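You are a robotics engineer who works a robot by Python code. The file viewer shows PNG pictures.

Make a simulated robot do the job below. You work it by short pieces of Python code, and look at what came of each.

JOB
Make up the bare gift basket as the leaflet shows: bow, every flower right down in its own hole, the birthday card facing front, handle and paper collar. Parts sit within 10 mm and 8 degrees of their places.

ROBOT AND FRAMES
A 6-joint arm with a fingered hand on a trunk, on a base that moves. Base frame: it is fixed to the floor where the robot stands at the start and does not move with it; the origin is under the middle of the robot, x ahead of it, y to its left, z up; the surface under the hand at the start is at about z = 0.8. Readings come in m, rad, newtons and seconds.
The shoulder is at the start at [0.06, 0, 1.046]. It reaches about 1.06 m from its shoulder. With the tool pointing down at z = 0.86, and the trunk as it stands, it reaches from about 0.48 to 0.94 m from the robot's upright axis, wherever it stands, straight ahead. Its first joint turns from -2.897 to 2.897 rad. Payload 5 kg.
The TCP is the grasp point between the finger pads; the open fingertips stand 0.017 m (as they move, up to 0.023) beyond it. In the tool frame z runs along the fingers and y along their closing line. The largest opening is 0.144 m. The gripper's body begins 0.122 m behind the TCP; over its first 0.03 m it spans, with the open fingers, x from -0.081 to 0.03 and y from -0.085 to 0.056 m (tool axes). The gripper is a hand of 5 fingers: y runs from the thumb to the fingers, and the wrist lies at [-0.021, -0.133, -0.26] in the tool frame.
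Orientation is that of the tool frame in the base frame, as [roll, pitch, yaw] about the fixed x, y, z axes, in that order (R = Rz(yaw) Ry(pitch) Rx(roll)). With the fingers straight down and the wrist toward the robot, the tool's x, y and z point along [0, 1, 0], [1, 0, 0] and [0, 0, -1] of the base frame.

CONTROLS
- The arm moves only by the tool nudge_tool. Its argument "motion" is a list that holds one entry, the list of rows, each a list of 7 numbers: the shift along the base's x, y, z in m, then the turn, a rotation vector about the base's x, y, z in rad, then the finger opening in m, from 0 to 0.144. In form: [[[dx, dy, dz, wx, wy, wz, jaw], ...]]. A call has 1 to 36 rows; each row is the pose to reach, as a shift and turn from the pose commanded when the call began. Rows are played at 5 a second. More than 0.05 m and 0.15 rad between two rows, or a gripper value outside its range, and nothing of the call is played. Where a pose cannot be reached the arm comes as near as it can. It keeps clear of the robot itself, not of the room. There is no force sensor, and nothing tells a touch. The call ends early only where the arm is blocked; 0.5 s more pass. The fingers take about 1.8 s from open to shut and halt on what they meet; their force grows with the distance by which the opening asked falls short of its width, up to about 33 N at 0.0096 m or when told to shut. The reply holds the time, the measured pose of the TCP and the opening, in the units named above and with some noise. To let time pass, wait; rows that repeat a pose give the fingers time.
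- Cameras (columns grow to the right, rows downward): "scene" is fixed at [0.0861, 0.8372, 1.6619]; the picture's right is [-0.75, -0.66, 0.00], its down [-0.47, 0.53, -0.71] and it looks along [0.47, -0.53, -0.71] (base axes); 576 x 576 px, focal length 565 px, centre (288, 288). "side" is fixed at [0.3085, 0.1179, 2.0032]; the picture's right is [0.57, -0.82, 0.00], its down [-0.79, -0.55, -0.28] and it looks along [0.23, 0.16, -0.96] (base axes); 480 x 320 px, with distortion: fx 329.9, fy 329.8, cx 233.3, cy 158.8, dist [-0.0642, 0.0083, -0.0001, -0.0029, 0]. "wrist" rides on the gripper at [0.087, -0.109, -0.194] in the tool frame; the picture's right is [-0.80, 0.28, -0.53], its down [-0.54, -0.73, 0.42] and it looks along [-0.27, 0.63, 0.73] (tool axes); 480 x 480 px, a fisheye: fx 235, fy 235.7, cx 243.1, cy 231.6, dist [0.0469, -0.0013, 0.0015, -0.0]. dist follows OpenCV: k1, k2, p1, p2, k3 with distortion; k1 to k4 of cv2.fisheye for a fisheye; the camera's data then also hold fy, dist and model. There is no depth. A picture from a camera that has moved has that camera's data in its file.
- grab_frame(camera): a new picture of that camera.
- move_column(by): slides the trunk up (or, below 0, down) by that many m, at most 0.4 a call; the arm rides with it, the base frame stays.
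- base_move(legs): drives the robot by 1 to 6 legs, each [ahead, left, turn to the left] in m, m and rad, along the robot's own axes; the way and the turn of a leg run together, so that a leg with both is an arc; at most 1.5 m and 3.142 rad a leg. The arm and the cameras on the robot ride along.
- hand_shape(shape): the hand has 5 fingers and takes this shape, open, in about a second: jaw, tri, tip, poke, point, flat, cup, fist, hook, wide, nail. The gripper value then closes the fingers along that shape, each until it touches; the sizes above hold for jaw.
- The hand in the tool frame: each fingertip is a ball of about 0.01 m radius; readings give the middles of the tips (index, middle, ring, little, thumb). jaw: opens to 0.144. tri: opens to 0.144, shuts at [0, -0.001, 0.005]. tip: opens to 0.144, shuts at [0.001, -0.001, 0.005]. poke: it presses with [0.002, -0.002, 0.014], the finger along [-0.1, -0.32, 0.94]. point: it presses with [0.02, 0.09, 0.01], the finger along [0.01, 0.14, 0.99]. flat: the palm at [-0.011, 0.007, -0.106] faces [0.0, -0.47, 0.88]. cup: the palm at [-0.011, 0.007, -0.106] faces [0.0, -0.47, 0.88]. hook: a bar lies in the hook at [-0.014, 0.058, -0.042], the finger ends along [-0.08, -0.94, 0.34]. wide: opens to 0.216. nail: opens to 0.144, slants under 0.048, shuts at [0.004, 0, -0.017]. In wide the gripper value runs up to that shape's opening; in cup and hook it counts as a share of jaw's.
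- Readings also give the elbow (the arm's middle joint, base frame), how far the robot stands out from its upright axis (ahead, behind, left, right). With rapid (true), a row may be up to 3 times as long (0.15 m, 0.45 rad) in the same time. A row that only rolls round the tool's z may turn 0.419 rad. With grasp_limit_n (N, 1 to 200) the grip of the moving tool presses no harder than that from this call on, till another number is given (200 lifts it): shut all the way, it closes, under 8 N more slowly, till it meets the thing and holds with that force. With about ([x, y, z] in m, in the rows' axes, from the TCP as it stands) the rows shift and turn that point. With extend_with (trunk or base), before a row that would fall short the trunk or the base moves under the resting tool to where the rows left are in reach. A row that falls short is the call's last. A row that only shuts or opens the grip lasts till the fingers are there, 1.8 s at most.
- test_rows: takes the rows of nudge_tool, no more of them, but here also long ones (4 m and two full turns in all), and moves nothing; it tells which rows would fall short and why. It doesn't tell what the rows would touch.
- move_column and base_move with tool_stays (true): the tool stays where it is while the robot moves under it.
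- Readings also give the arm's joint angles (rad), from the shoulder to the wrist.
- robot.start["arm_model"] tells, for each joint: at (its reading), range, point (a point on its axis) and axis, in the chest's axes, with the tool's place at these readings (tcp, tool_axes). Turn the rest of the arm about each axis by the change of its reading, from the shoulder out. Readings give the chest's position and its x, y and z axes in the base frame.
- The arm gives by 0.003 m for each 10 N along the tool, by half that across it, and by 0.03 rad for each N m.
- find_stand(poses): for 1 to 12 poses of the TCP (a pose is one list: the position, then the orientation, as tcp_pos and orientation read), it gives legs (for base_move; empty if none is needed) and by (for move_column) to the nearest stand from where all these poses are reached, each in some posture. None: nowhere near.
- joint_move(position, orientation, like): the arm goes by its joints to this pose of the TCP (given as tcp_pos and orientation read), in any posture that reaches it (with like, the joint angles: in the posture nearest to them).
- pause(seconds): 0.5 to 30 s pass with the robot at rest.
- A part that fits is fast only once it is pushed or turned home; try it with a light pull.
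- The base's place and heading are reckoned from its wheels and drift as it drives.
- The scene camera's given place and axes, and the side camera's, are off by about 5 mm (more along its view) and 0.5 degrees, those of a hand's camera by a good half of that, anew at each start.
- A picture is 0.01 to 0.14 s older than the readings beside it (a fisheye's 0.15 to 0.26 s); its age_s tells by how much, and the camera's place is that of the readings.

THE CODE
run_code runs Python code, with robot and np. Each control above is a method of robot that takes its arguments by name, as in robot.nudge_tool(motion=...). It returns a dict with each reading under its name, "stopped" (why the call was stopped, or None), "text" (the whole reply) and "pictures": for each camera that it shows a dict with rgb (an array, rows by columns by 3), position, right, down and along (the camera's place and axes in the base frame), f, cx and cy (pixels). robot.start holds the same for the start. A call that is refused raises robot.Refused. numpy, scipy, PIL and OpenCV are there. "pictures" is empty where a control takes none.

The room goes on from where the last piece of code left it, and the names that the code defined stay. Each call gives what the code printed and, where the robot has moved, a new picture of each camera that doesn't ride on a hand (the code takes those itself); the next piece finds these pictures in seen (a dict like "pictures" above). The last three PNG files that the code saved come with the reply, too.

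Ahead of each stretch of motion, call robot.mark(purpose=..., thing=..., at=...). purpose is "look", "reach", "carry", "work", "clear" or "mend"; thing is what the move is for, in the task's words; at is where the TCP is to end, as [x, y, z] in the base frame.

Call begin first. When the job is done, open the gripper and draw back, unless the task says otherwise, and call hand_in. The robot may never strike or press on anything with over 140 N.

Request:
begin()

```text
The code runs in /workdir/runs/start0.
clock: 0.0
tcp_pos: [0.4878, -0.1833, 1.1117]
orientation: [3.14, 0.0, 1.571]
opening: 0.1436
shape: jaw
fingertips: [[0.0084, 0.0811, 0.0049], [-0.0158, 0.0827, 0.006], [-0.039, 0.0828, -0.0003], [-0.0612, 0.0809, -0.0263], [0.0, -0.0825, 0.0029]]
joint angles: [0.607, -0.26, 0.0, 1.988, 0.162, 1.065, -1.08]
elbow: [0.0143, 0.0315, 1.3978]
trunk travel left (down, up): [-0.455, 0.135]
robot x, y, heading: [-0.0006, -0.0014, -0.008]
stands out: [0.596, 0.319, 0.319, 0.319]
chest position: [-0.0002, 0.0009, 1.0472]
chest axes: [[1.0, 0.0, -0.0003], [0.0, 1.0, 0.0], [0.0003, 0.0, 1.0]]
at 0 s; pictures: scene, side
```

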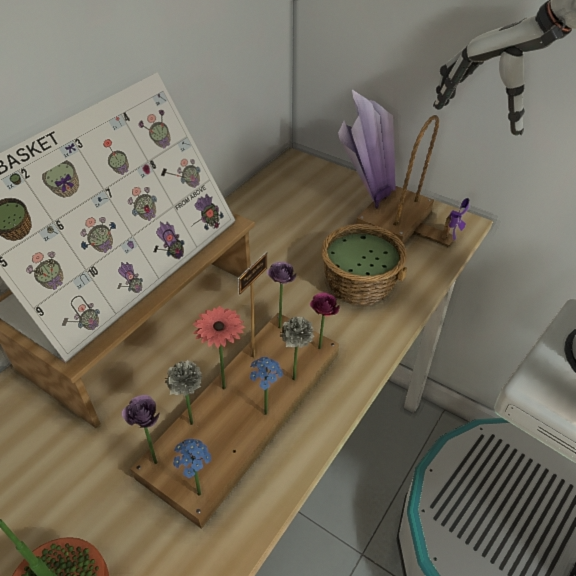

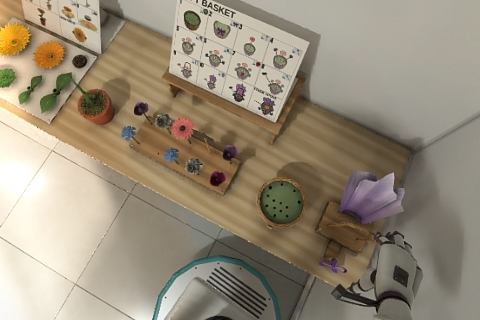

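```python
import numpy as np, cv2
from PIL import Image
print(robot.start.keys())
print({k:v for k,v in robot.start.items() if k not in('pictures','text')})
def save(name,img,s=1,box=None):
    if box is not None:
        x0,y0,x1,y1=box; img=img[y0:y1,x0:x1]
    img=np.clip(img,0,255).astype(np.uint8)
    if s!=1: img=cv2.resize(img,None,fx=s,fy=s,interpolation=cv2.INTER_CUBIC)
    Image.fromarray(img).save(name)
r=robot.grab_frame(camera='wrist')
print(r.keys()); 
w=r['pictures']['wrist']; print({k:v for k,v in w.items() if k!='rgb'})
save('w.png',w['rgb'],2)
def avg(cam,n=8):
    a=[]
    for i in range(n):
        p=robot.grab_frame(camera=cam)['pictures'][cam]; a.append(p['rgb'].astype(float))
    p=dict(p); p['rgb']=np.mean(a,0); return p
sc=avg('scene'); sd=avg('side')
print({k:v for k,v in sc.items() if k!='rgb'});print({k:v for k,v in sd.items() if k!='rgb'})
save('sc.png',sc['rgb'],4,(0,60,260,370))
save('sd.png',sd['rgb'],3)
```

```text
dict_keys(['stopped', 'text', 'clock', 'tcp_pos', 'orientation', 'opening', 'shape', 'fingertips', 'joint angles', 'elbow', 'trunk travel left (down, up)', 'robot x, y, heading', 'stands out', 'chest position', 'chest axes', 'pictures', 'arm_model'])
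{'stopped': None, 'clock': 0.0, 'tcp_pos': [0.4878, -0.1833, 1.1117], 'orientation': [3.14, 0.0, 1.571], 'opening': 0.1436, 'shape': 'jaw', 'fingertips': [[0.0084, 0.0811, 0.0049], [-0.0158, 0.0827, 0.006], [-0.039, 0.0828, -0.0003], [-0.0612, 0.0809, -0.0263], [0.0, -0.0825, 0.0029]], 'joint angles': [0.607, -0.26, 0.0, 1.988, 0.162, 1.065, -1.08], 'elbow': [0.0143, 0.0315, 1.3978], 'trunk travel left (down, up)': [-0.455, 0.135], 'robot x, y, heading': [-0.0006, -0.0014, -0.008], 'stands out': [0.596, 0.319, 0.319, 0.319], 'chest position': [-0.0002, 0.0009, 1.0472], 'chest axes': [[1.0, 0.0, -0.0003], [0.0, 1.0, 0.0], [0.0003, 0.0, 1.0]], 'arm_model': {'at': [0.60755, -0.25918, 0.0, 1.9881, 0.16284, 1.0643, -1.08053], 'range': [[-2.86234, 2.86234], [-1.46608, 2.05949], [0.0, 0.0], [0.03491, 2.56563], [-2.86234, 2.86234], [-2.86234, 2.86234], [-3.00197, 3.00197]], 'point': [[0.0597, 0.0, -0.1714], [0.0597, 0.0, 0.0003], [0.0373, 0.0155, 0.1028], [0.0162, 0.0301, 0.3522], [0.1277, -0.0474, 0.3702], [0.3539, -0.2047, 0.3264], [0.396, -0.2047, 0.2705]], 'axis': [[0.0003, 0.0, -1.0], [0.5709, 0.821, 0.0002], [0.0, 0.0, 0.0], [0.5709, 0.821, 0.0002], [0.8108, -0.5638, -0.1572], [0.9115, 0.4069, 0.0602], [0.6019, -0.0008, -0.7986]], 'slides': [False, False, False, False, False, False, False], 'tcp': [0.4872, -0.1836, 0.0662], 'tool_axes': [[0.0008, 1.0, -0.0003], [1.0, -0.0008, 0.0], [0.0, -0.0003, -1.0]]}}
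dict_keys(['stopped', 'text', 'taken', 'pictures'])
{'position': array([ 0.3789, -0.0965,  1.3047]), 'right': array([ 0.2834, -0.7964,  0.5342]), 'down': array([-0.7261, -0.5421, -0.423 ]), 'along': array([ 0.6264, -0.268 , -0.7319]), 'f': 235.0, 'cx': 243.1, 'cy': 231.6, 'fy': 235.7, 'dist': array([ 0.0469, -0.0013,  0.0015, -0.    ]), 'model': 'fisheye', 'age_s': 0.207}
{'position': array([0.0861, 0.8372, 1.6619]), 'right': array([-0.7499, -0.6616,  0.    ]), 'down': array([-0.4679,  0.5304, -0.7069]), 'along': array([ 0.4677, -0.5301, -0.7073]), 'f': 564.6, 'cx': 288.0, 'cy': 288.0, 'age_s': 0.073}
{'position': array([0.3085, 0.1179, 2.0032]), 'right': array([ 0.5685, -0.8227,  0.    ]), 'down': array([-0.7897, -0.5458, -0.2801]), 'along': array([ 0.2304,  0.1592, -0.96  ]), 'f': 329.9, 'cx': 233.3, 'cy': 158.8, 'fy': 329.8, 'dist': array([-0.0642,  0.0083, -0.0001, -0.0029,  0.    ]), 'model': 'radial', 'age_s': 0.092}
at 0 s; pictures: w.png, sc.png, sd.png
```

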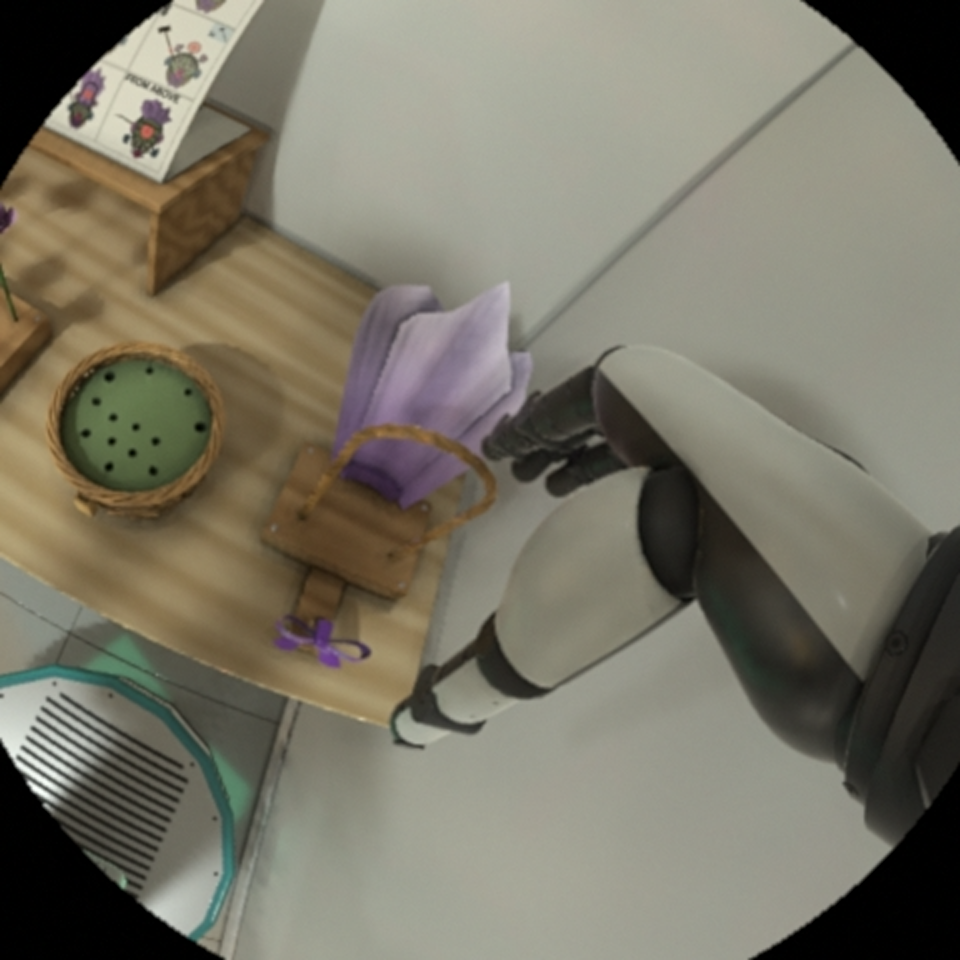

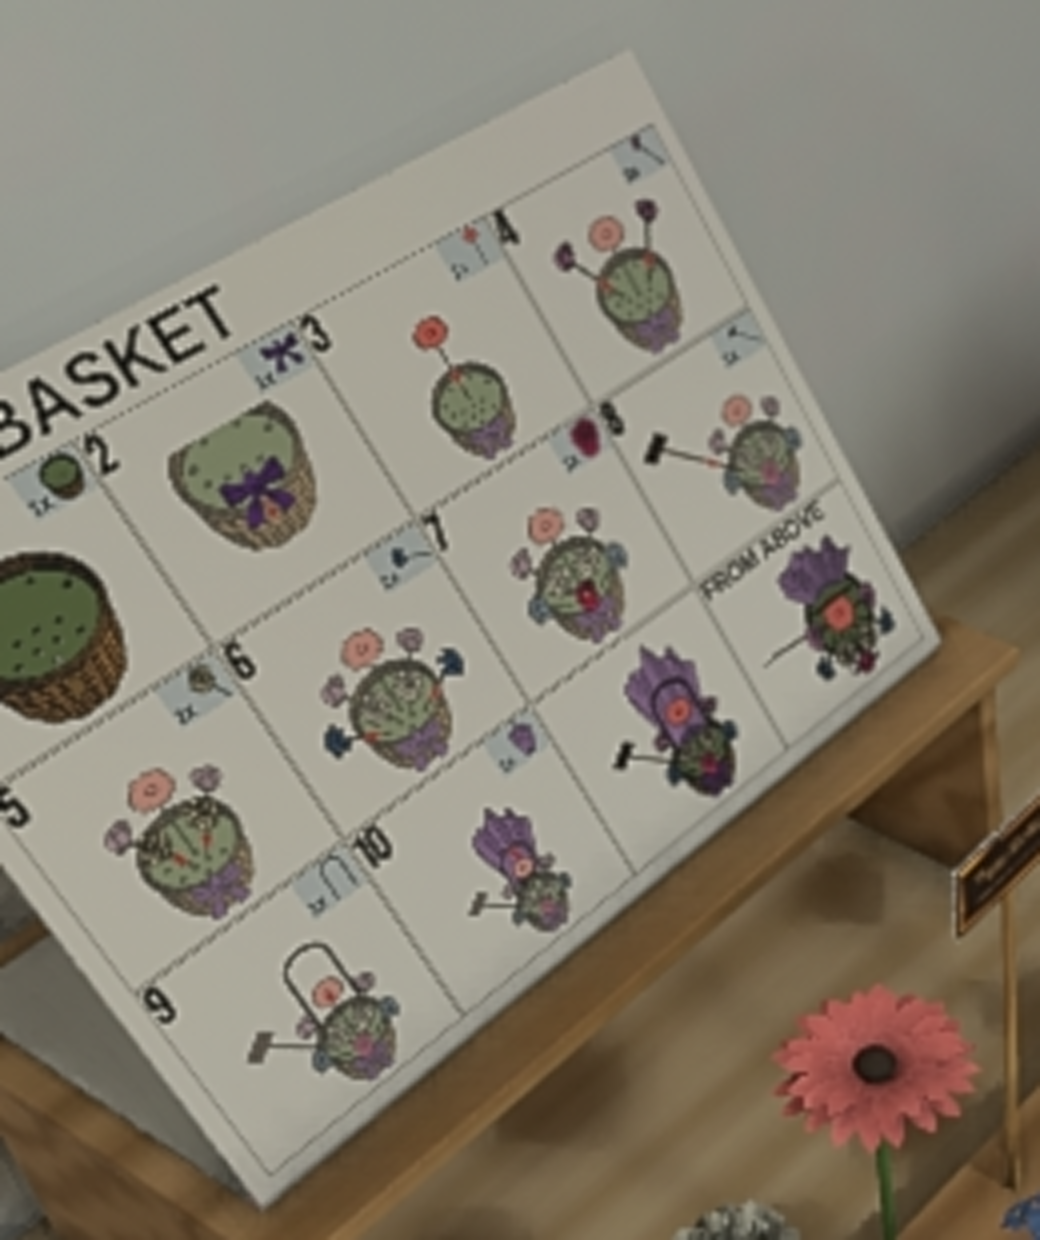

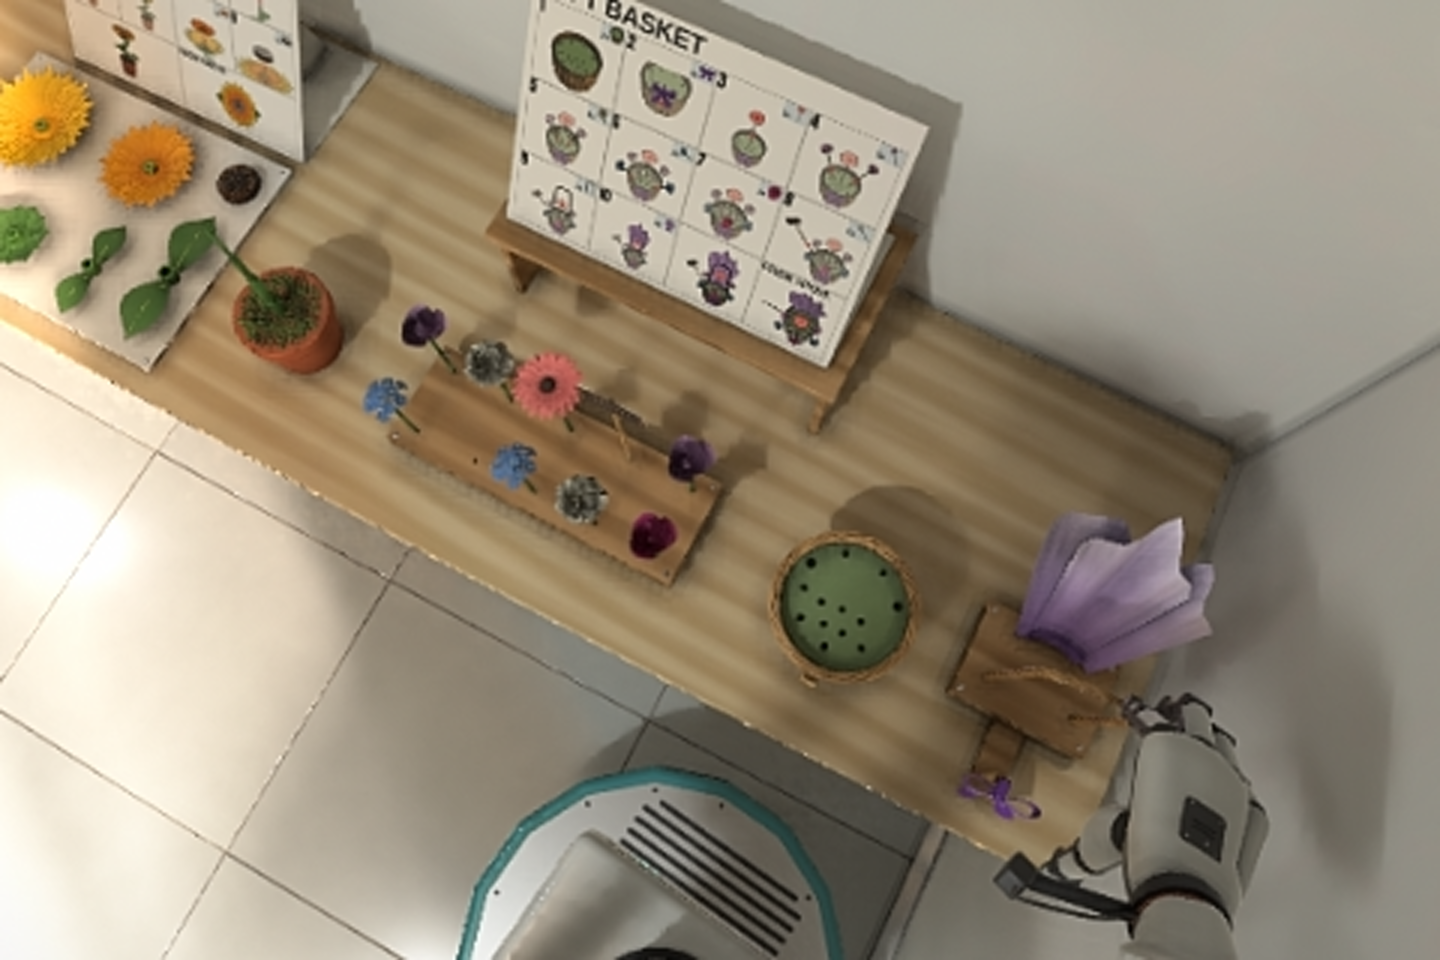

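```python
sc=avg('scene',24); sd=avg('side',24); w0=avg('wrist',24)
def ray(c,u,v):
    x=(u-c['cx'])/c['f']; y=(v-c['cy'])/c.get('fy',c['f'])
    m=c.get('model')
    if m=='fisheye':
        td=np.hypot(x,y); k=c['dist']; t=td
        for i in range(20):
            t=td/(1+k[0]*t**2+k[1]*t**4+k[2]*t**6+k[3]*t**8)
        d=np.array([x/td*np.sin(t),y/td*np.sin(t),np.cos(t)]) if td>1e-9 else np.array([0,0,1.])
    elif m=='radial':
        p=cv2.undistortPoints(np.array([[[x,y]]],float),np.eye(3),np.array(c['dist'],float))[0,0]
        d=np.array([p[0],p[1],1])
    else: d=np.array([x,y,1.])
    d=d[0]*np.array(c['right'])+d[1]*np.array(c['down'])+d[2]*np.array(c['along'])
    return np.array(c['position']),d/np.linalg.norm(d)
def proj(c,P):
    P=np.asarray(P,float); d=P-np.array(c['position'])
    X=d@np.array(c['right']);Y=d@np.array(c['down']);Z=d@np.array(c['along'])
    m=c.get('model')
    if m=='fisheye':
        r=np.hypot(X,Y)+1e-12; t=np.arctan2(r,Z);k=c['dist']
        td=t*(1+k[0]*t**2+k[1]*t**4+k[2]*t**6+k[3]*t**8); x=X/r*td;y=Y/r*td
    elif m=='radial':
        x=X/Z;y=Y/Z;k1,k2,p1,p2,k3=c['dist'];r2=x*x+y*y;g=1+k1*r2+k2*r2**2+k3*r2**3
        x,y=x*g+2*p1*x*y+p2*(r2+2*x*x),y*g+p1*(r2+2*y*y)+2*p2*x*y
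    else: x=X/Z;y=Y/Z
    return np.stack([x*c['f']+c['cx'],y*c.get('fy',c['f'])+c['cy']],-1)
def onz(c,u,v,z):
    o,d=ray(c,u,v); return o+d*(z-o[2])/d[2]
def tri(*obs):
    A=np.zeros((3,3));b=np.zeros(3);R=[]
    for c,u,v in obs:
        o,d=ray(c,u,v);M=np.eye(3)-np.outer(d,d);A+=M;b+=M@o;R.append((o,M))
    P=np.linalg.solve(A,b)
    return P,[round(float(np.linalg.norm(M@(P-o))),4) for o,M in R]
from PIL import ImageDraw
def zoom(name,c,box,s,pts=None,gain=1.0,step=10):
    x0,y0,x1,y1=box
    img=np.clip(c['rgb'][y0:y1,x0:x1].astype(float)*gain,0,255).astype(np.uint8)
    img=cv2.resize(img,None,fx=s,fy=s,interpolation=cv2.INTER_CUBIC)
    im=Image.fromarray(img);d=ImageDraw.Draw(im)
    for x in range((x0+step-1)//step*step,x1,step):
        X=(x-x0+.5)*s;d.line([X,0,X,8],fill=(255,255,0));d.text((X+2,8),str(x),fill=(255,255,0))
    for y in range((y0+step-1)//step*step,y1,step):
        Y=(y-y0+.5)*s;d.line([0,Y,8,Y],fill=(255,255,0));d.text((10,Y-5),str(y),fill=(255,255,0))
    if pts is not None:
        for p in pts:
            q=proj(c,p) if len(p)==3 else p
            X=(q[0]-x0+.5)*s;Y=(q[1]-y0+.5)*s
            d.ellipse([X-2,Y-2,X+2,Y+2],outline=(0,255,255))
    if name: im.save(name)
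    return im
# rectify leaflet in scene
src=np.float32([[-62+0,0]]*4)
pts=np.float32([[632/4,50/4+60],[940/4,638/4+60],[262/4,1208/4+60],[83/4,432/4+60]])
# grid corners
g=np.float32([[655/4,125/4+60],[925/4,630/4+60],[272/4,1175/4+60],[82/4,441/4+60]])-0.375
dst=np.float32([[1600,0],[1600,1200],[0,1200],[400,0]])
H=cv2.getPerspectiveTransform(g,dst)
o=cv2.warpPerspective(np.clip(sc['rgb']*1.35,0,255).astype(np.uint8),H,(1600,1200),flags=cv2.INTER_CUBIC)
save('a.png',o)
zoom('b.png',sc,(310,80,500,320),6,gain=1.3)
zoom('c.png',sd,(245,160,420,290),8,gain=1.2)
```

```text
at 0 s; pictures: a.png, b.png, c.png
```

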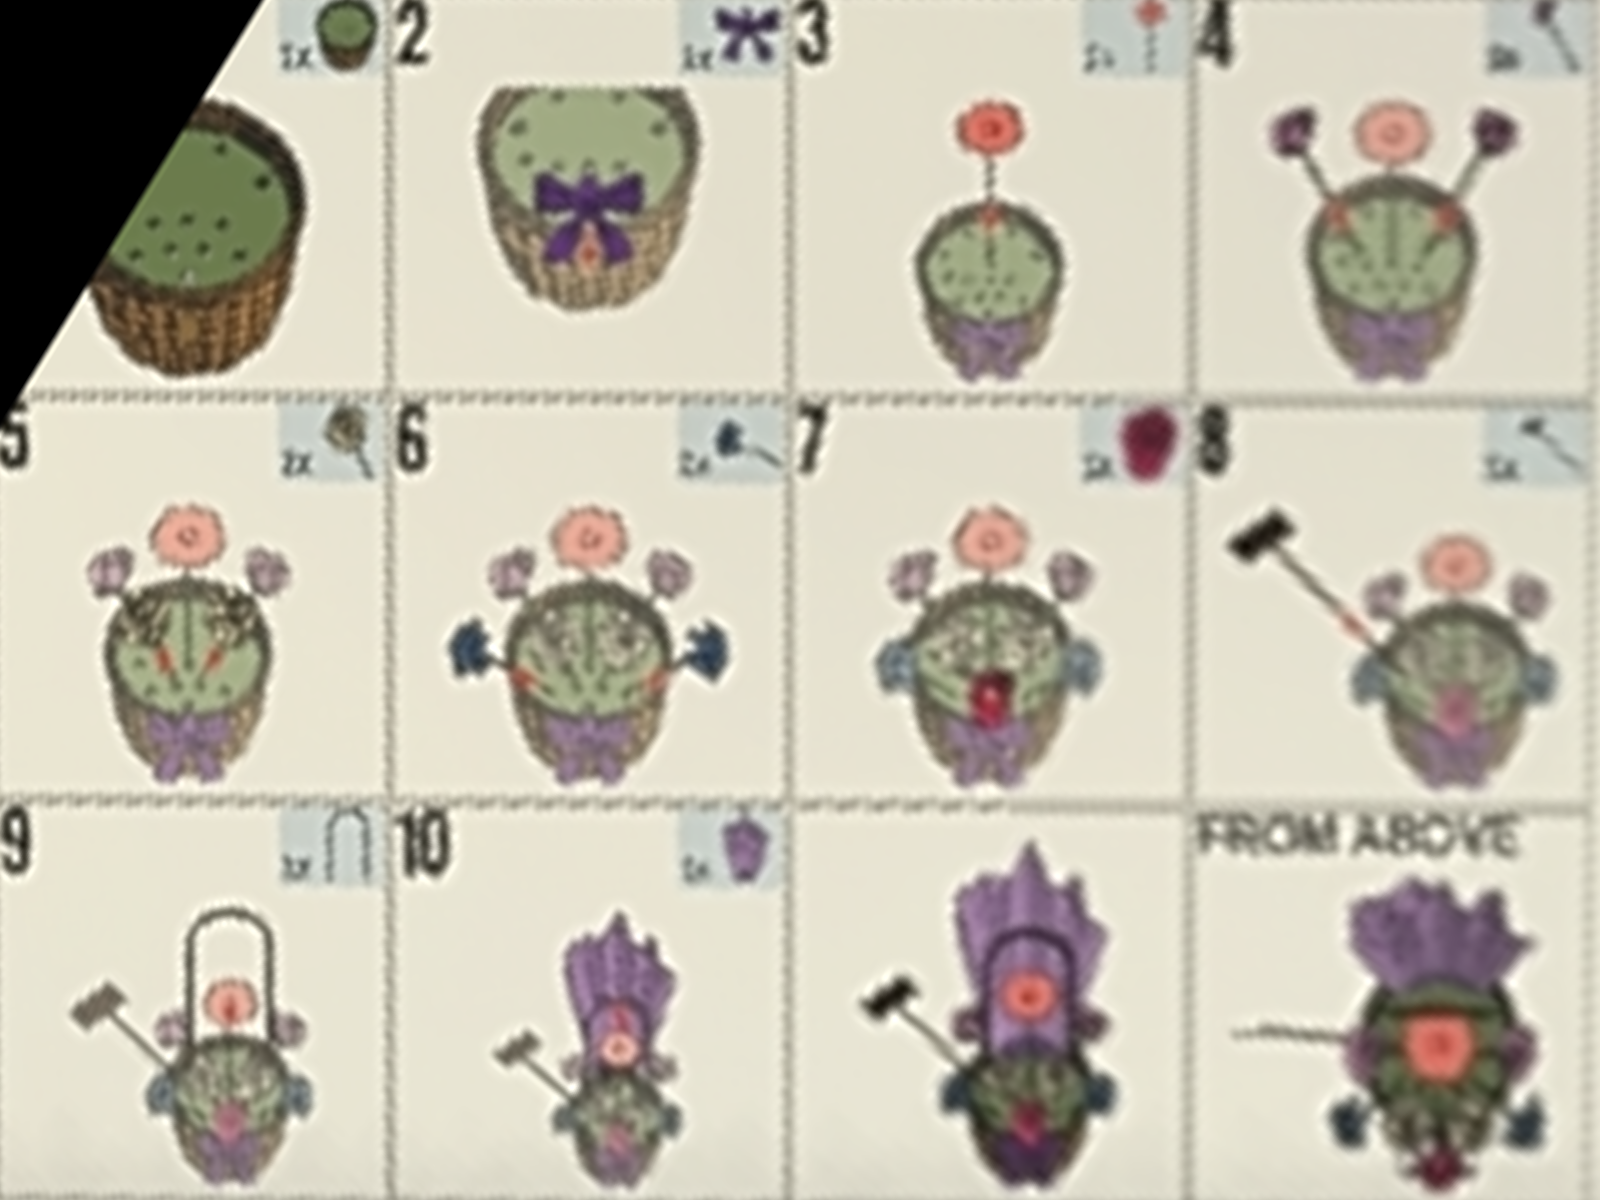

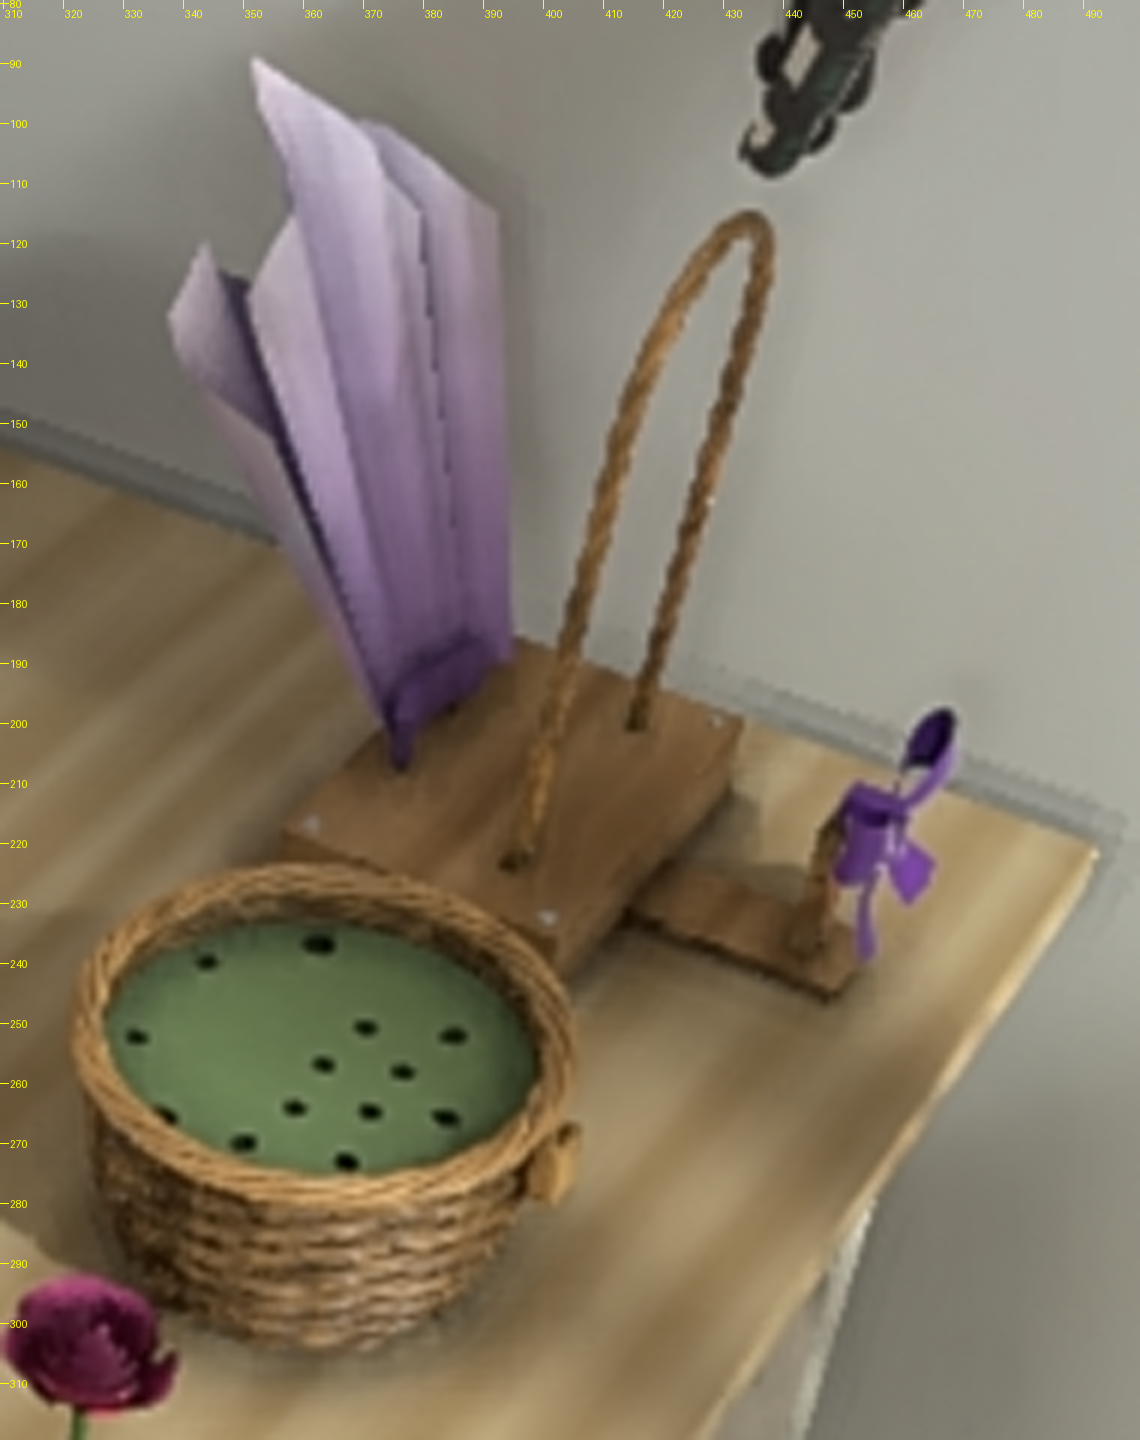

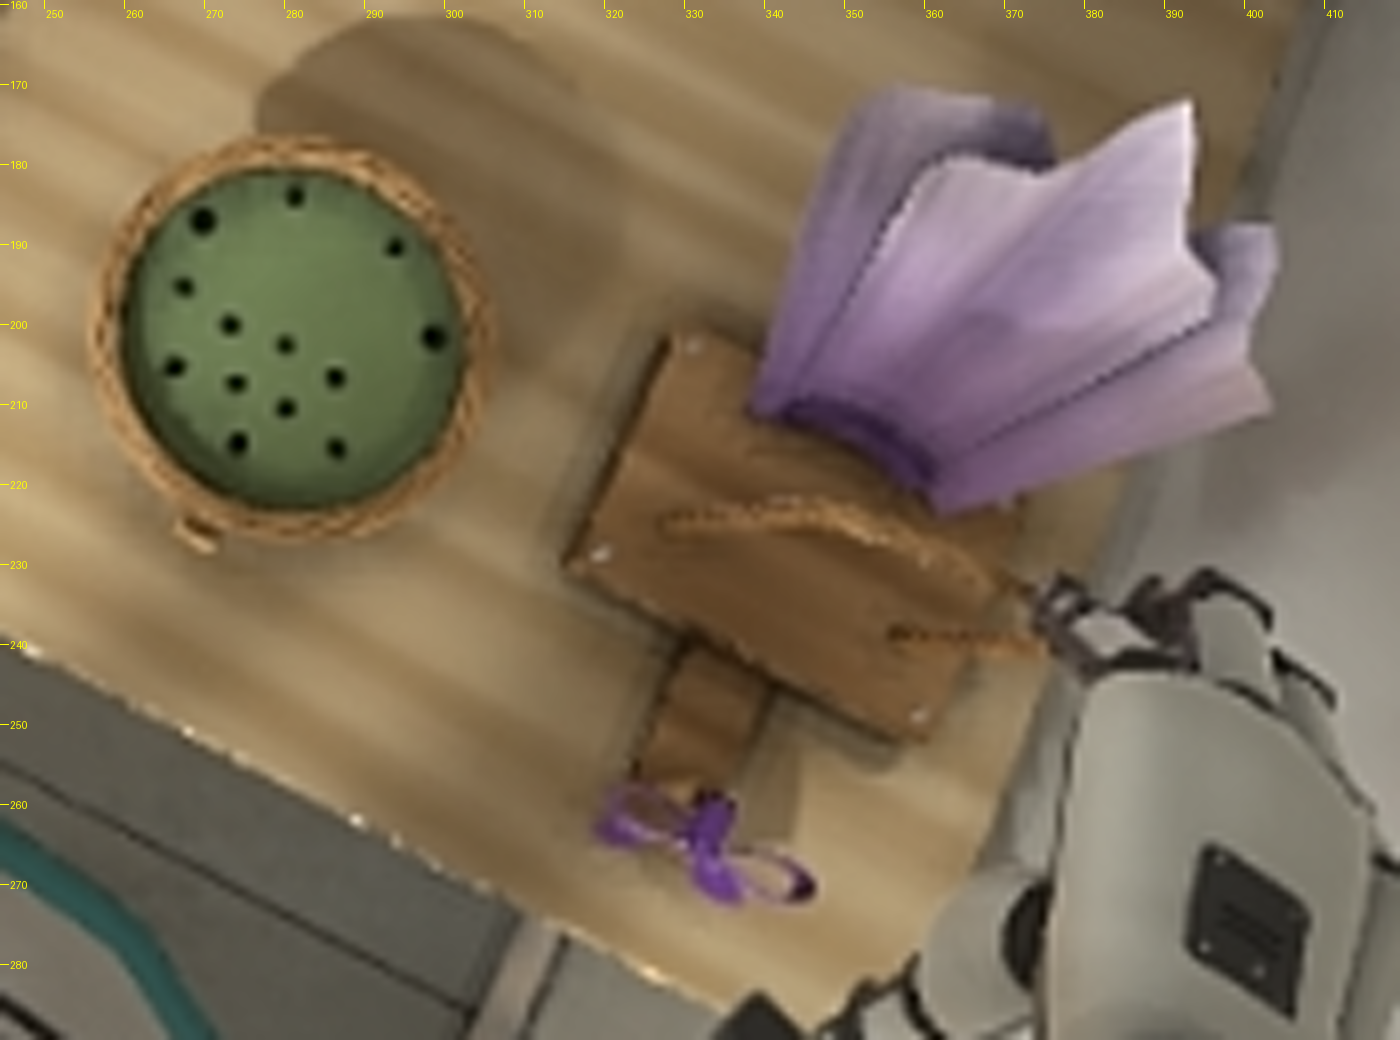

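```python
zoom('a.png',w0,(10,150,260,350),6,gain=1.3)
zoom('b.png',sc,(110,240,350,530),5,gain=1.3)
zoom('c.png',sd,(110,90,250,200),10,gain=1.2)
```

```text
at 0 s; pictures: a.png, b.png, c.png
```

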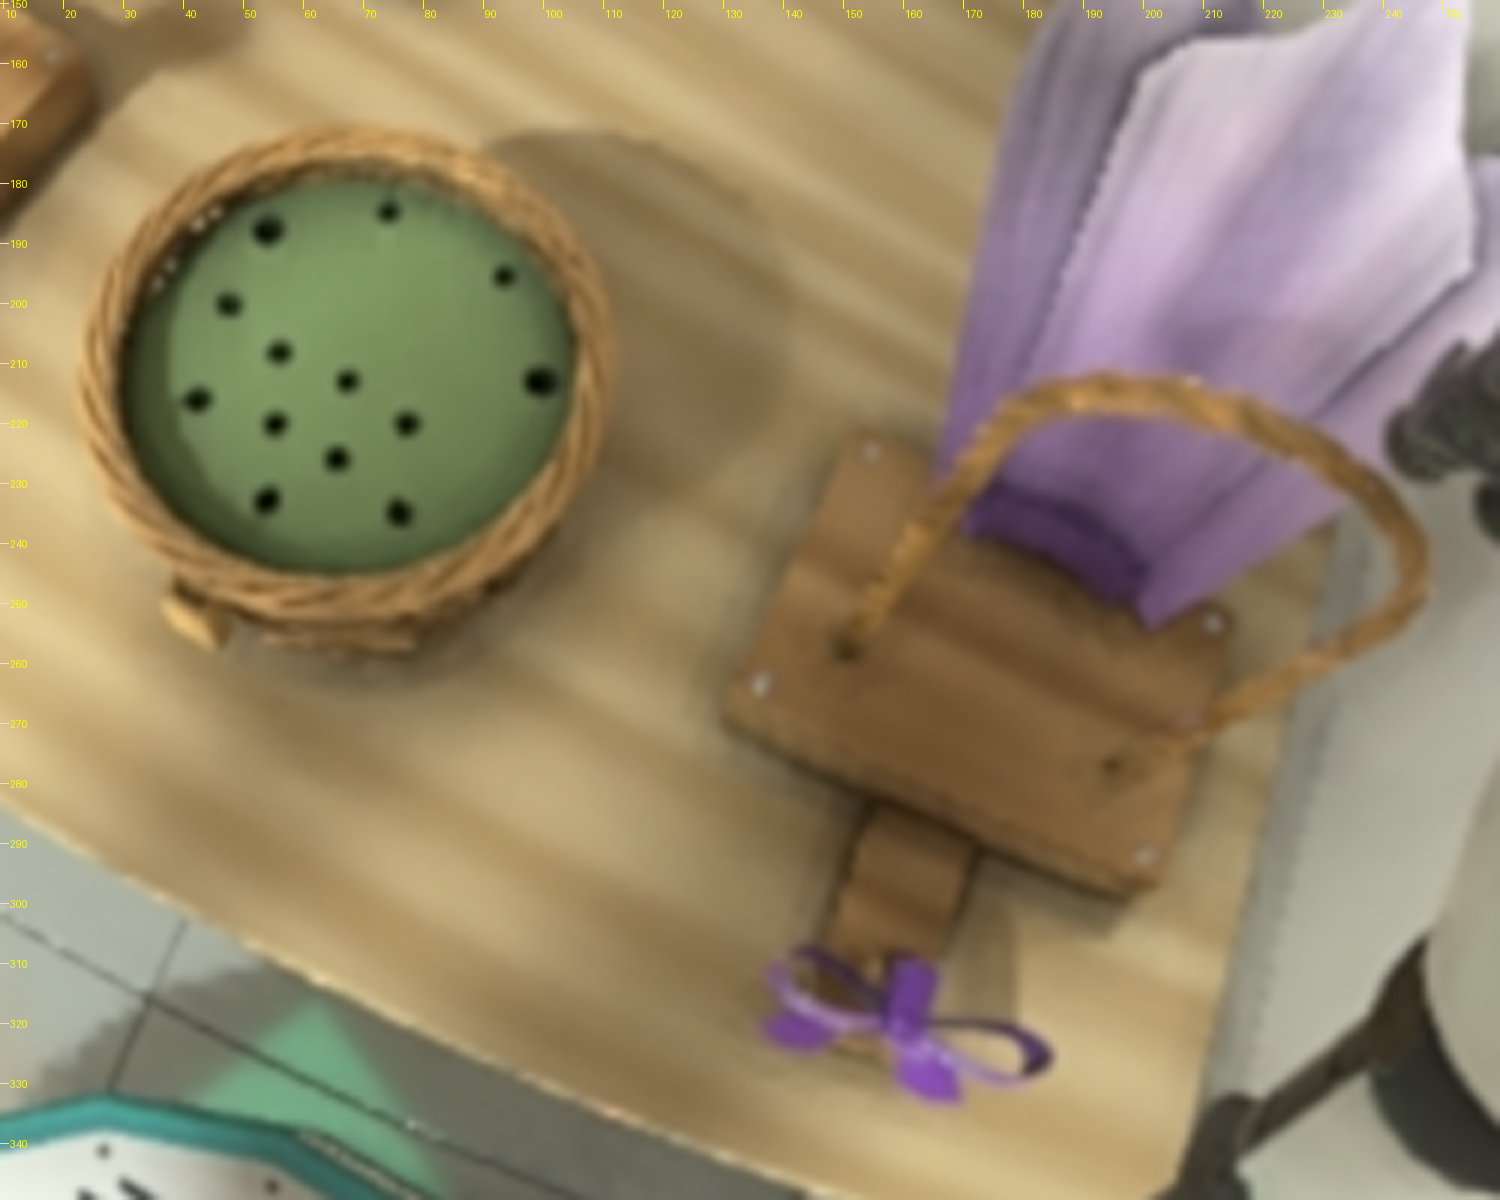

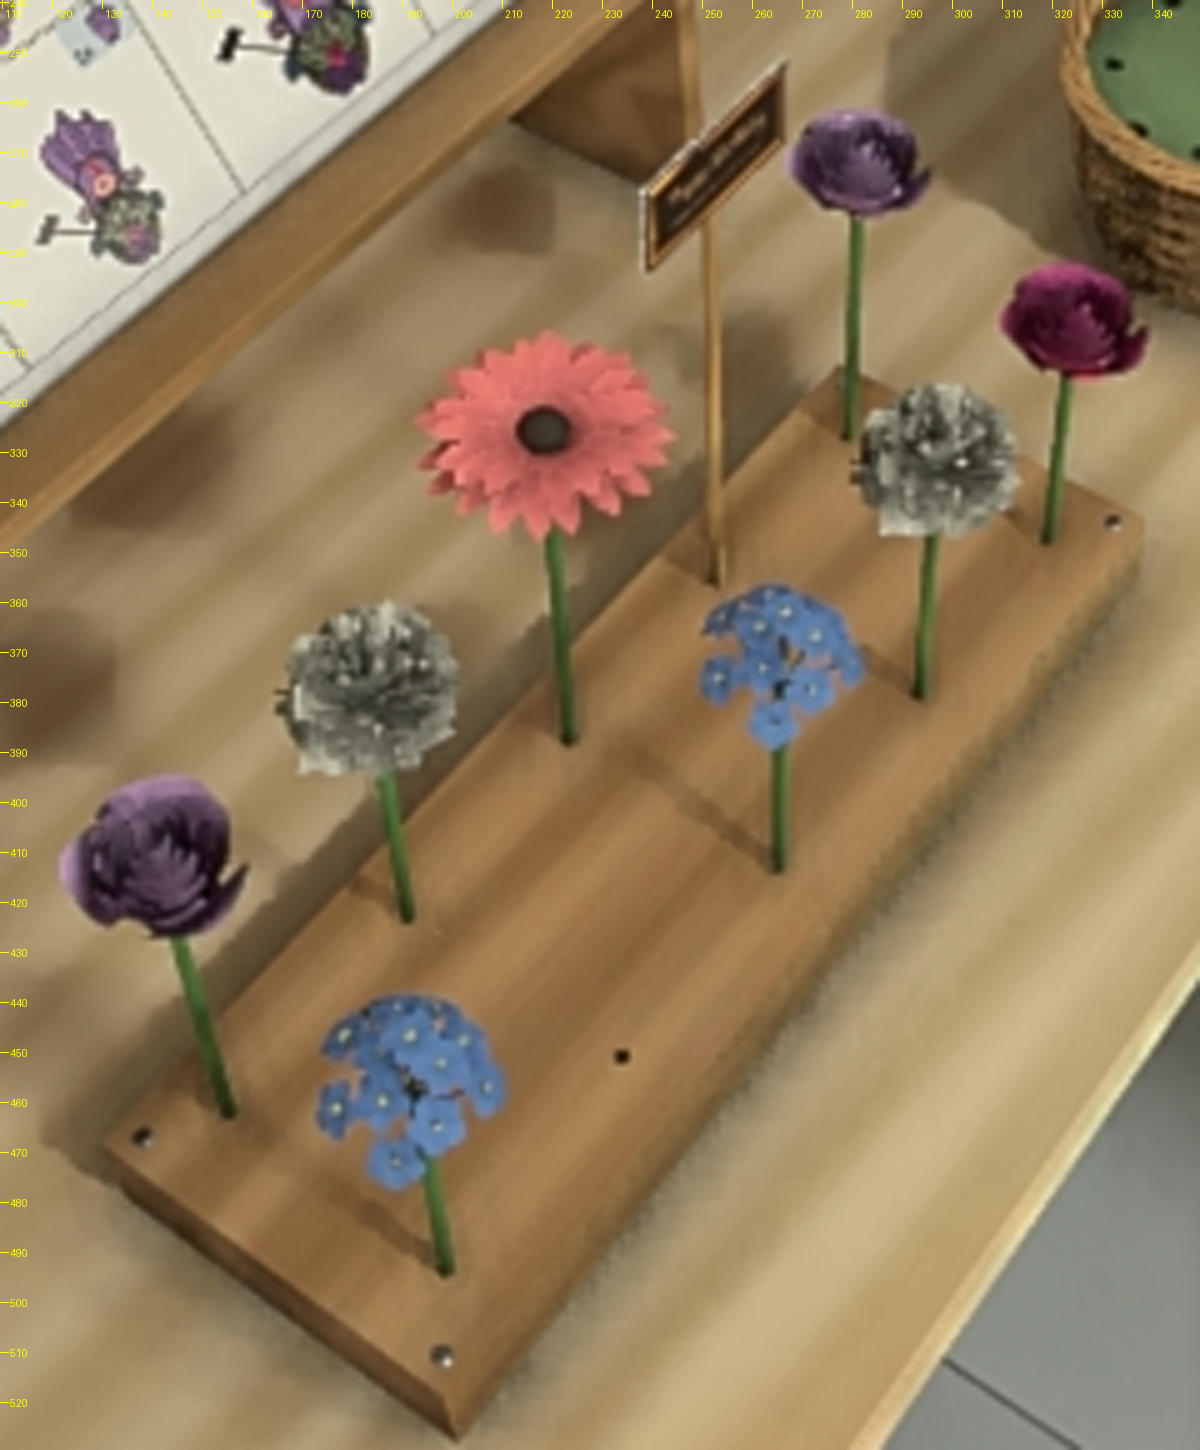

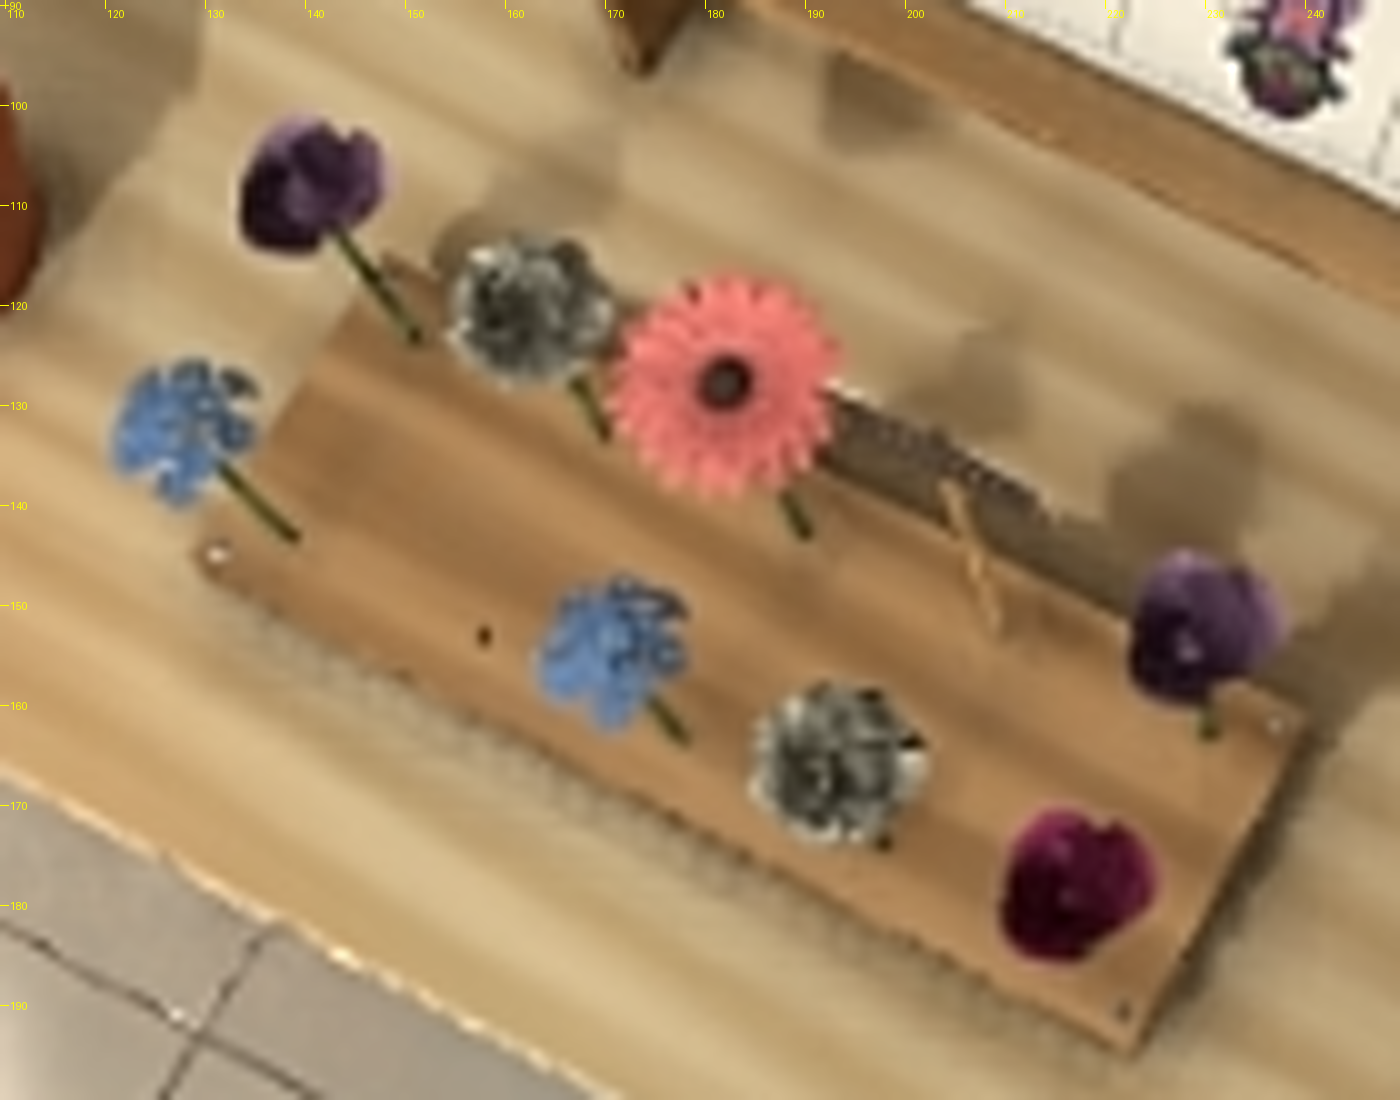

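```python
np.set_printoptions(precision=4,suppress=True,linewidth=160)
def blob(c,u,v,r=3,dark=True):
    g=c['rgb'].astype(float).mean(2)
    for it in range(4):
        x0=int(round(u));y0=int(round(v));R=int(np.ceil(r))+1
        p=g[y0-R:y0+R+1,x0-R:x0+R+1]; yy,xx=np.mgrid[y0-R:y0+R+1,x0-R:x0+R+1]
        if not dark: p=-p
        rr=np.hypot(xx-u,yy-v); bg=np.median(p[rr>r])
        w=np.clip(bg-p-0.25*(bg-p[rr<=r].min()),0,None)*(rr<=r)
        u=(w*xx).sum()/w.sum();v=(w*yy).sum()/w.sum()
    return u,v
# name: scene, side, wrist
holes={'gerb':((363.3,257),(280.2,202.6),(67.3,213)),
'purL':((358.5,264.2),(273.3,200),(56,208.2)),'purR':((370.3,250.7),(286.5,206.6),(77.2,220)),
'carL':((371.2,264.7),(274,207.3),(55.3,220)),'carR':((376.6,258.1),(280.3,210.5),(65.6,226)),
'bluL':((367.2,273.2),(266.3,205.3),(42.3,216)),'bluR':((385,252.2),(286.6,215.4),(76,235)),
'red':((383.7,265.8),(274.2,214.8),(53.8,232.8)),'card':((350,270),(267.5,195.2),(47.5,200.2)),
'hanL':(None,(269.8,187),(54,187.8)),'hanR':((362.5,236.8),(298.8,201.6),(99.5,213)),
'colL':((332.2,252.3),(281.4,184),(74.2,184.7)),'colR':((344,239.8),(293.9,190.2),(93.5,195.5))}
HO={}
for k,v in holes.items():
    obs=[(c,*blob(c,*p,r=r_)) for c,p,r_ in zip((sc,sd,w0),v,(2.6,2.2,3.2)) if p is not None]
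    HO[k]=obs
    print(k,*tri(*obs), tri(*obs[:2])[0],tri(obs[0],obs[-1])[0])
feet={'purA':((155.3,462.5),(151.3,123.5)),'carA':((191,423.3),(170,133.2)),'gerb':((223.3,388),(190,143)),'card':((252.5,356),(209.3,152.8)),'purB':((279,326.8),(230.4,163)),
'bluA':((198.7,494),(138.9,143.3)),'empty':((234,450.8),(157.9,153)),'bluB':((265.2,413.3),(177.8,163.5)),'carB':((293.4,379),(197.7,173.7)),'red':((319,347.8),None),
's1':((198,510.7),(131.2,144.8)),'s2':((332.3,344),(221.8,190.6))}
for k,(a,b) in feet.items():
    if b: print(k,*tri((sc,*a),(sd,*b)))
heads={'purA':((141,411),(140.5,108.3)),'carA':((183.5,376.5),(162,120.7)),'gerb':((218.3,325.5),(181.8,127.8)),'purB':((281,272),(229.5,152.3)),'bluA':((192,455),(127.8,132)),'bluB':((266,370),(170.7,154.5)),'carB':((297,331.5),(193.3,166)),'red':((324.3,303.5),(217,178)),'cardTL':((237.6,277.5),(192.5,128)),'cardTR':((266.5,252),(215,141))}
for k,(a,b) in heads.items(): print(k,*tri((sc,*a),(sd,*b)))
oth={'scrFL':((400.7,232.4),(319.5,228.7),(136.3,263.4)),'scrFR':((429,199.6),(359.4,248.8),(200.3,292)),'scrBL':((361.3,216.7),(331,202.7),(154.7,224.7)),
'hL':((395,223),(327.7,225.2),(150.6,258)),'hR':((415.5,200.3),(356.6,238.7),(194.6,277)),
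'colTip':((351.7,89.3),(393,172.3),(254.3,141.5)),'colBL':((376.3,207.5),(338.6,211),(165,235)),'knot':((455,212.5),(333.3,261.5),(161.5,313)),'loopR':((466,199.5),(345.8,269.8),(183.5,325)),'pocket':((403.5,270),(269.3,226.4),(41.5,252.5)),'tailR':((463,227),(334.8,270.5),(165,330)),'tailL':((453.7,237),(321.5,263),(142.5,321.5))}
for k,v in oth.items(): print(k,*tri(*[(c,*p) for c,p in zip((sc,sd,w0),v)]))
```

```text
gerb [0.5407 0.083  0.883 ] [0.0031, 0.0003, 0.0028] [0.5417 0.0834 0.8843] [0.5408 0.0831 0.8829]
purL [0.5347 0.1072 0.8828] [0.0034, 0.0008, 0.0027] [0.5355 0.1077 0.8843] [0.5351 0.1074 0.8827]
purR [0.5407 0.0582 0.8834] [0.0032, 0.0005, 0.0028] [0.5418 0.0585 0.8847] [0.5409 0.0584 0.8834]
carL [0.515  0.0917 0.8828] [0.003, 0.0006, 0.0024] [0.5159 0.0921 0.884 ] [0.5154 0.0918 0.8828]
carR [0.518  0.0683 0.8833] [0.003, 0.0005, 0.0025] [0.519  0.0687 0.8844] [0.5182 0.0685 0.8833]
bluL [0.5059 0.1172 0.883 ] [0.0035, 0.001, 0.0025] [0.5066 0.1179 0.8845] [0.5064 0.1173 0.8828]
bluR [0.5155 0.0415 0.8836] [0.0029, 0.0005, 0.0024] [0.5164 0.042  0.8848] [0.5158 0.0416 0.8835]
red [0.4939 0.0771 0.8829] [0.0029, 0.0009, 0.0021] [0.4946 0.0776 0.884 ] [0.4944 0.0772 0.8828]
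card [0.5371 0.1326 0.8826] [0.0035, 0.0007, 0.0028] [0.5379 0.1333 0.8846] [0.5375 0.1326 0.8825]
hanL [0.565  0.1421 0.88  ] [0.0013, 0.0013] [0.565  0.1421 0.88  ] [0.565  0.1421 0.88  ]
hanR [0.5788 0.0326 0.8841] [0.0033, 0.0008, 0.0031] [0.5801 0.0325 0.8849] [0.5788 0.0332 0.8842]
colL [0.5977 0.1149 0.8829] [0.0031, 0.0003, 0.0031] [0.5988 0.1152 0.8845] [0.5976 0.1152 0.883 ]
colR [0.6029 0.067  0.8837] [0.0037, 0.0008, 0.0033] [0.6042 0.0671 0.885 ] [0.6031 0.0675 0.8837]
purA [0.528  0.6489 0.8382] [0.0023, 0.0023]
carA [0.5373 0.5652 0.8402] [0.0027, 0.0027]
gerb [0.5491 0.4801 0.8386] [0.0025, 0.0025]
card [0.558  0.3974 0.8422] [0.0023, 0.0023]
purB [0.5705 0.3114 0.84  ] [0.0021, 0.0021]
bluA [0.4394 0.638  0.8363] [0.0023, 0.0023]
empty [0.4492 0.5536 0.8402] [0.0017, 0.0017]
bluB [0.4596 0.4691 0.8384] [0.0021, 0.0021]
carB [0.4696 0.3856 0.8404] [0.0018, 0.0018]
s1 [0.4186 0.6567 0.8404] [0.003, 0.003]
s2 [0.4679 0.2776 0.8406] [0.0011, 0.0011]
purA [0.5229 0.6465 0.9871] [0.0026, 0.0026]
carA [0.5314 0.5637 0.9744] [0.0026, 0.0026]
gerb [0.5404 0.4798 1.0106] [0.0025, 0.0025]
purB [0.5652 0.3098 0.9873] [0.002, 0.002]
bluA [0.4339 0.638  0.9625] [0.0008, 0.0008]
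bluB [0.454  0.4689 0.9645] [0.0014, 0.0014]
carB [0.4648 0.383  0.9704] [0.0023, 0.0023]
red [0.477  0.2981 0.9604] [0.0016, 0.0016]
cardTL [0.5434 0.4296 1.0742] [0.0024, 0.0024]
cardTR [0.5526 0.3526 1.0673] [0.0053, 0.0053]
scrFL [ 0.5496 -0.0792  0.844 ] [0.0033, 0.0016, 0.0026]
scrFR [ 0.5675 -0.2271  0.8457] [0.0022, 0.0035, 0.004]
scrBL [ 0.6508 -0.0669  0.8427] [0.0038, 0.0014, 0.004]
hL [ 0.5765 -0.0974  0.845 ] [0.0043, 0.0014, 0.0031]
hR [ 0.5908 -0.202   0.8466] [0.0014, 0.0036, 0.0041]
colTip [ 0.7563 -0.1343  1.0936] [0.0057, 0.0003, 0.0057]
colBL [ 0.6344 -0.0999  0.8595] [0.003, 0.0029, 0.0049]
knot [ 0.4737 -0.163   0.8929] [0.0004, 0.0014, 0.0014]
loopR [ 0.4719 -0.2056  0.9051] [0.0007, 0.0026, 0.0026]
pocket [0.452  0.07   0.8916] [0.0041, 0.0013, 0.0031]
tailR [ 0.4585 -0.1934  0.8417] [0.0008, 0.0032, 0.0032]
tailL [ 0.4538 -0.1446  0.844 ] [0.0008, 0.0011, 0.0014]
at 0 s; pictures: none, as the robot has not moved
```

```python
zoom('a.png',sc,(0,60,250,370),5,gain=1.35)
zoom('b.png',sd,(155,0,320,150),9,gain=1.0)
ps=[robot.grab_frame(camera='wrist')['pictures']['wrist'] for i in range(6)]
for p in ps: print(p['position'],p['right'],p['along'])
print(robot.grab_frame(camera='wrist')['text'])
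for nm,obs in {'tableFR':[(sc,492,222),(w0,203,364)],'tableBR':[(sc,293,146),(sd,412,151)],}.items(): print(nm,*tri(*obs))
print('floor wall', onz(sd,314,276,0),onz(sd,297,319,0), onz(sc,440,405,0),onz(sc,490,420,0))
print('table front', onz(sd,150,192,0.8),onz(sd,300,270,0.8),onz(sc,255,575,.8),onz(sc,450,278,.8))
```

```text
[ 0.3789 -0.0965  1.3047] [ 0.2834 -0.7964  0.5342] [ 0.6264 -0.268  -0.7319]
[ 0.3789 -0.0965  1.3047] [ 0.2834 -0.7964  0.5342] [ 0.6264 -0.268  -0.7319]
[ 0.3789 -0.0965  1.3047] [ 0.2834 -0.7964  0.5342] [ 0.6264 -0.268  -0.7319]
[ 0.3789 -0.0965  1.3047] [ 0.2834 -0.7964  0.5342] [ 0.6264 -0.268  -0.7319]
[ 0.3789 -0.0965  1.3047] [ 0.2834 -0.7964  0.5342] [ 0.6264 -0.268  -0.7319]
[ 0.3789 -0.0965  1.3047] [ 0.2834 -0.7964  0.5342] [ 0.6264 -0.268  -0.7319]
taken
tableFR [ 0.4326 -0.3049  0.8033] [0.0009, 0.0009]
tableBR [ 1.0147 -0.2371  0.8121] [0.0002, 0.0002]
floor wall [ 0.4731 -0.3388  0.    ] [ 0.2206 -0.381   0.    ] [ 0.4148 -0.3274  0.    ] [ 0.2575 -0.3871  0.    ]
table front [0.3167 0.4981 0.8   ] [ 0.397 -0.105  0.8  ] [0.3073 0.658  0.8   ] [ 0.4097 -0.0676  0.8   ]
at 0 s; pictures: a.png, b.png
```

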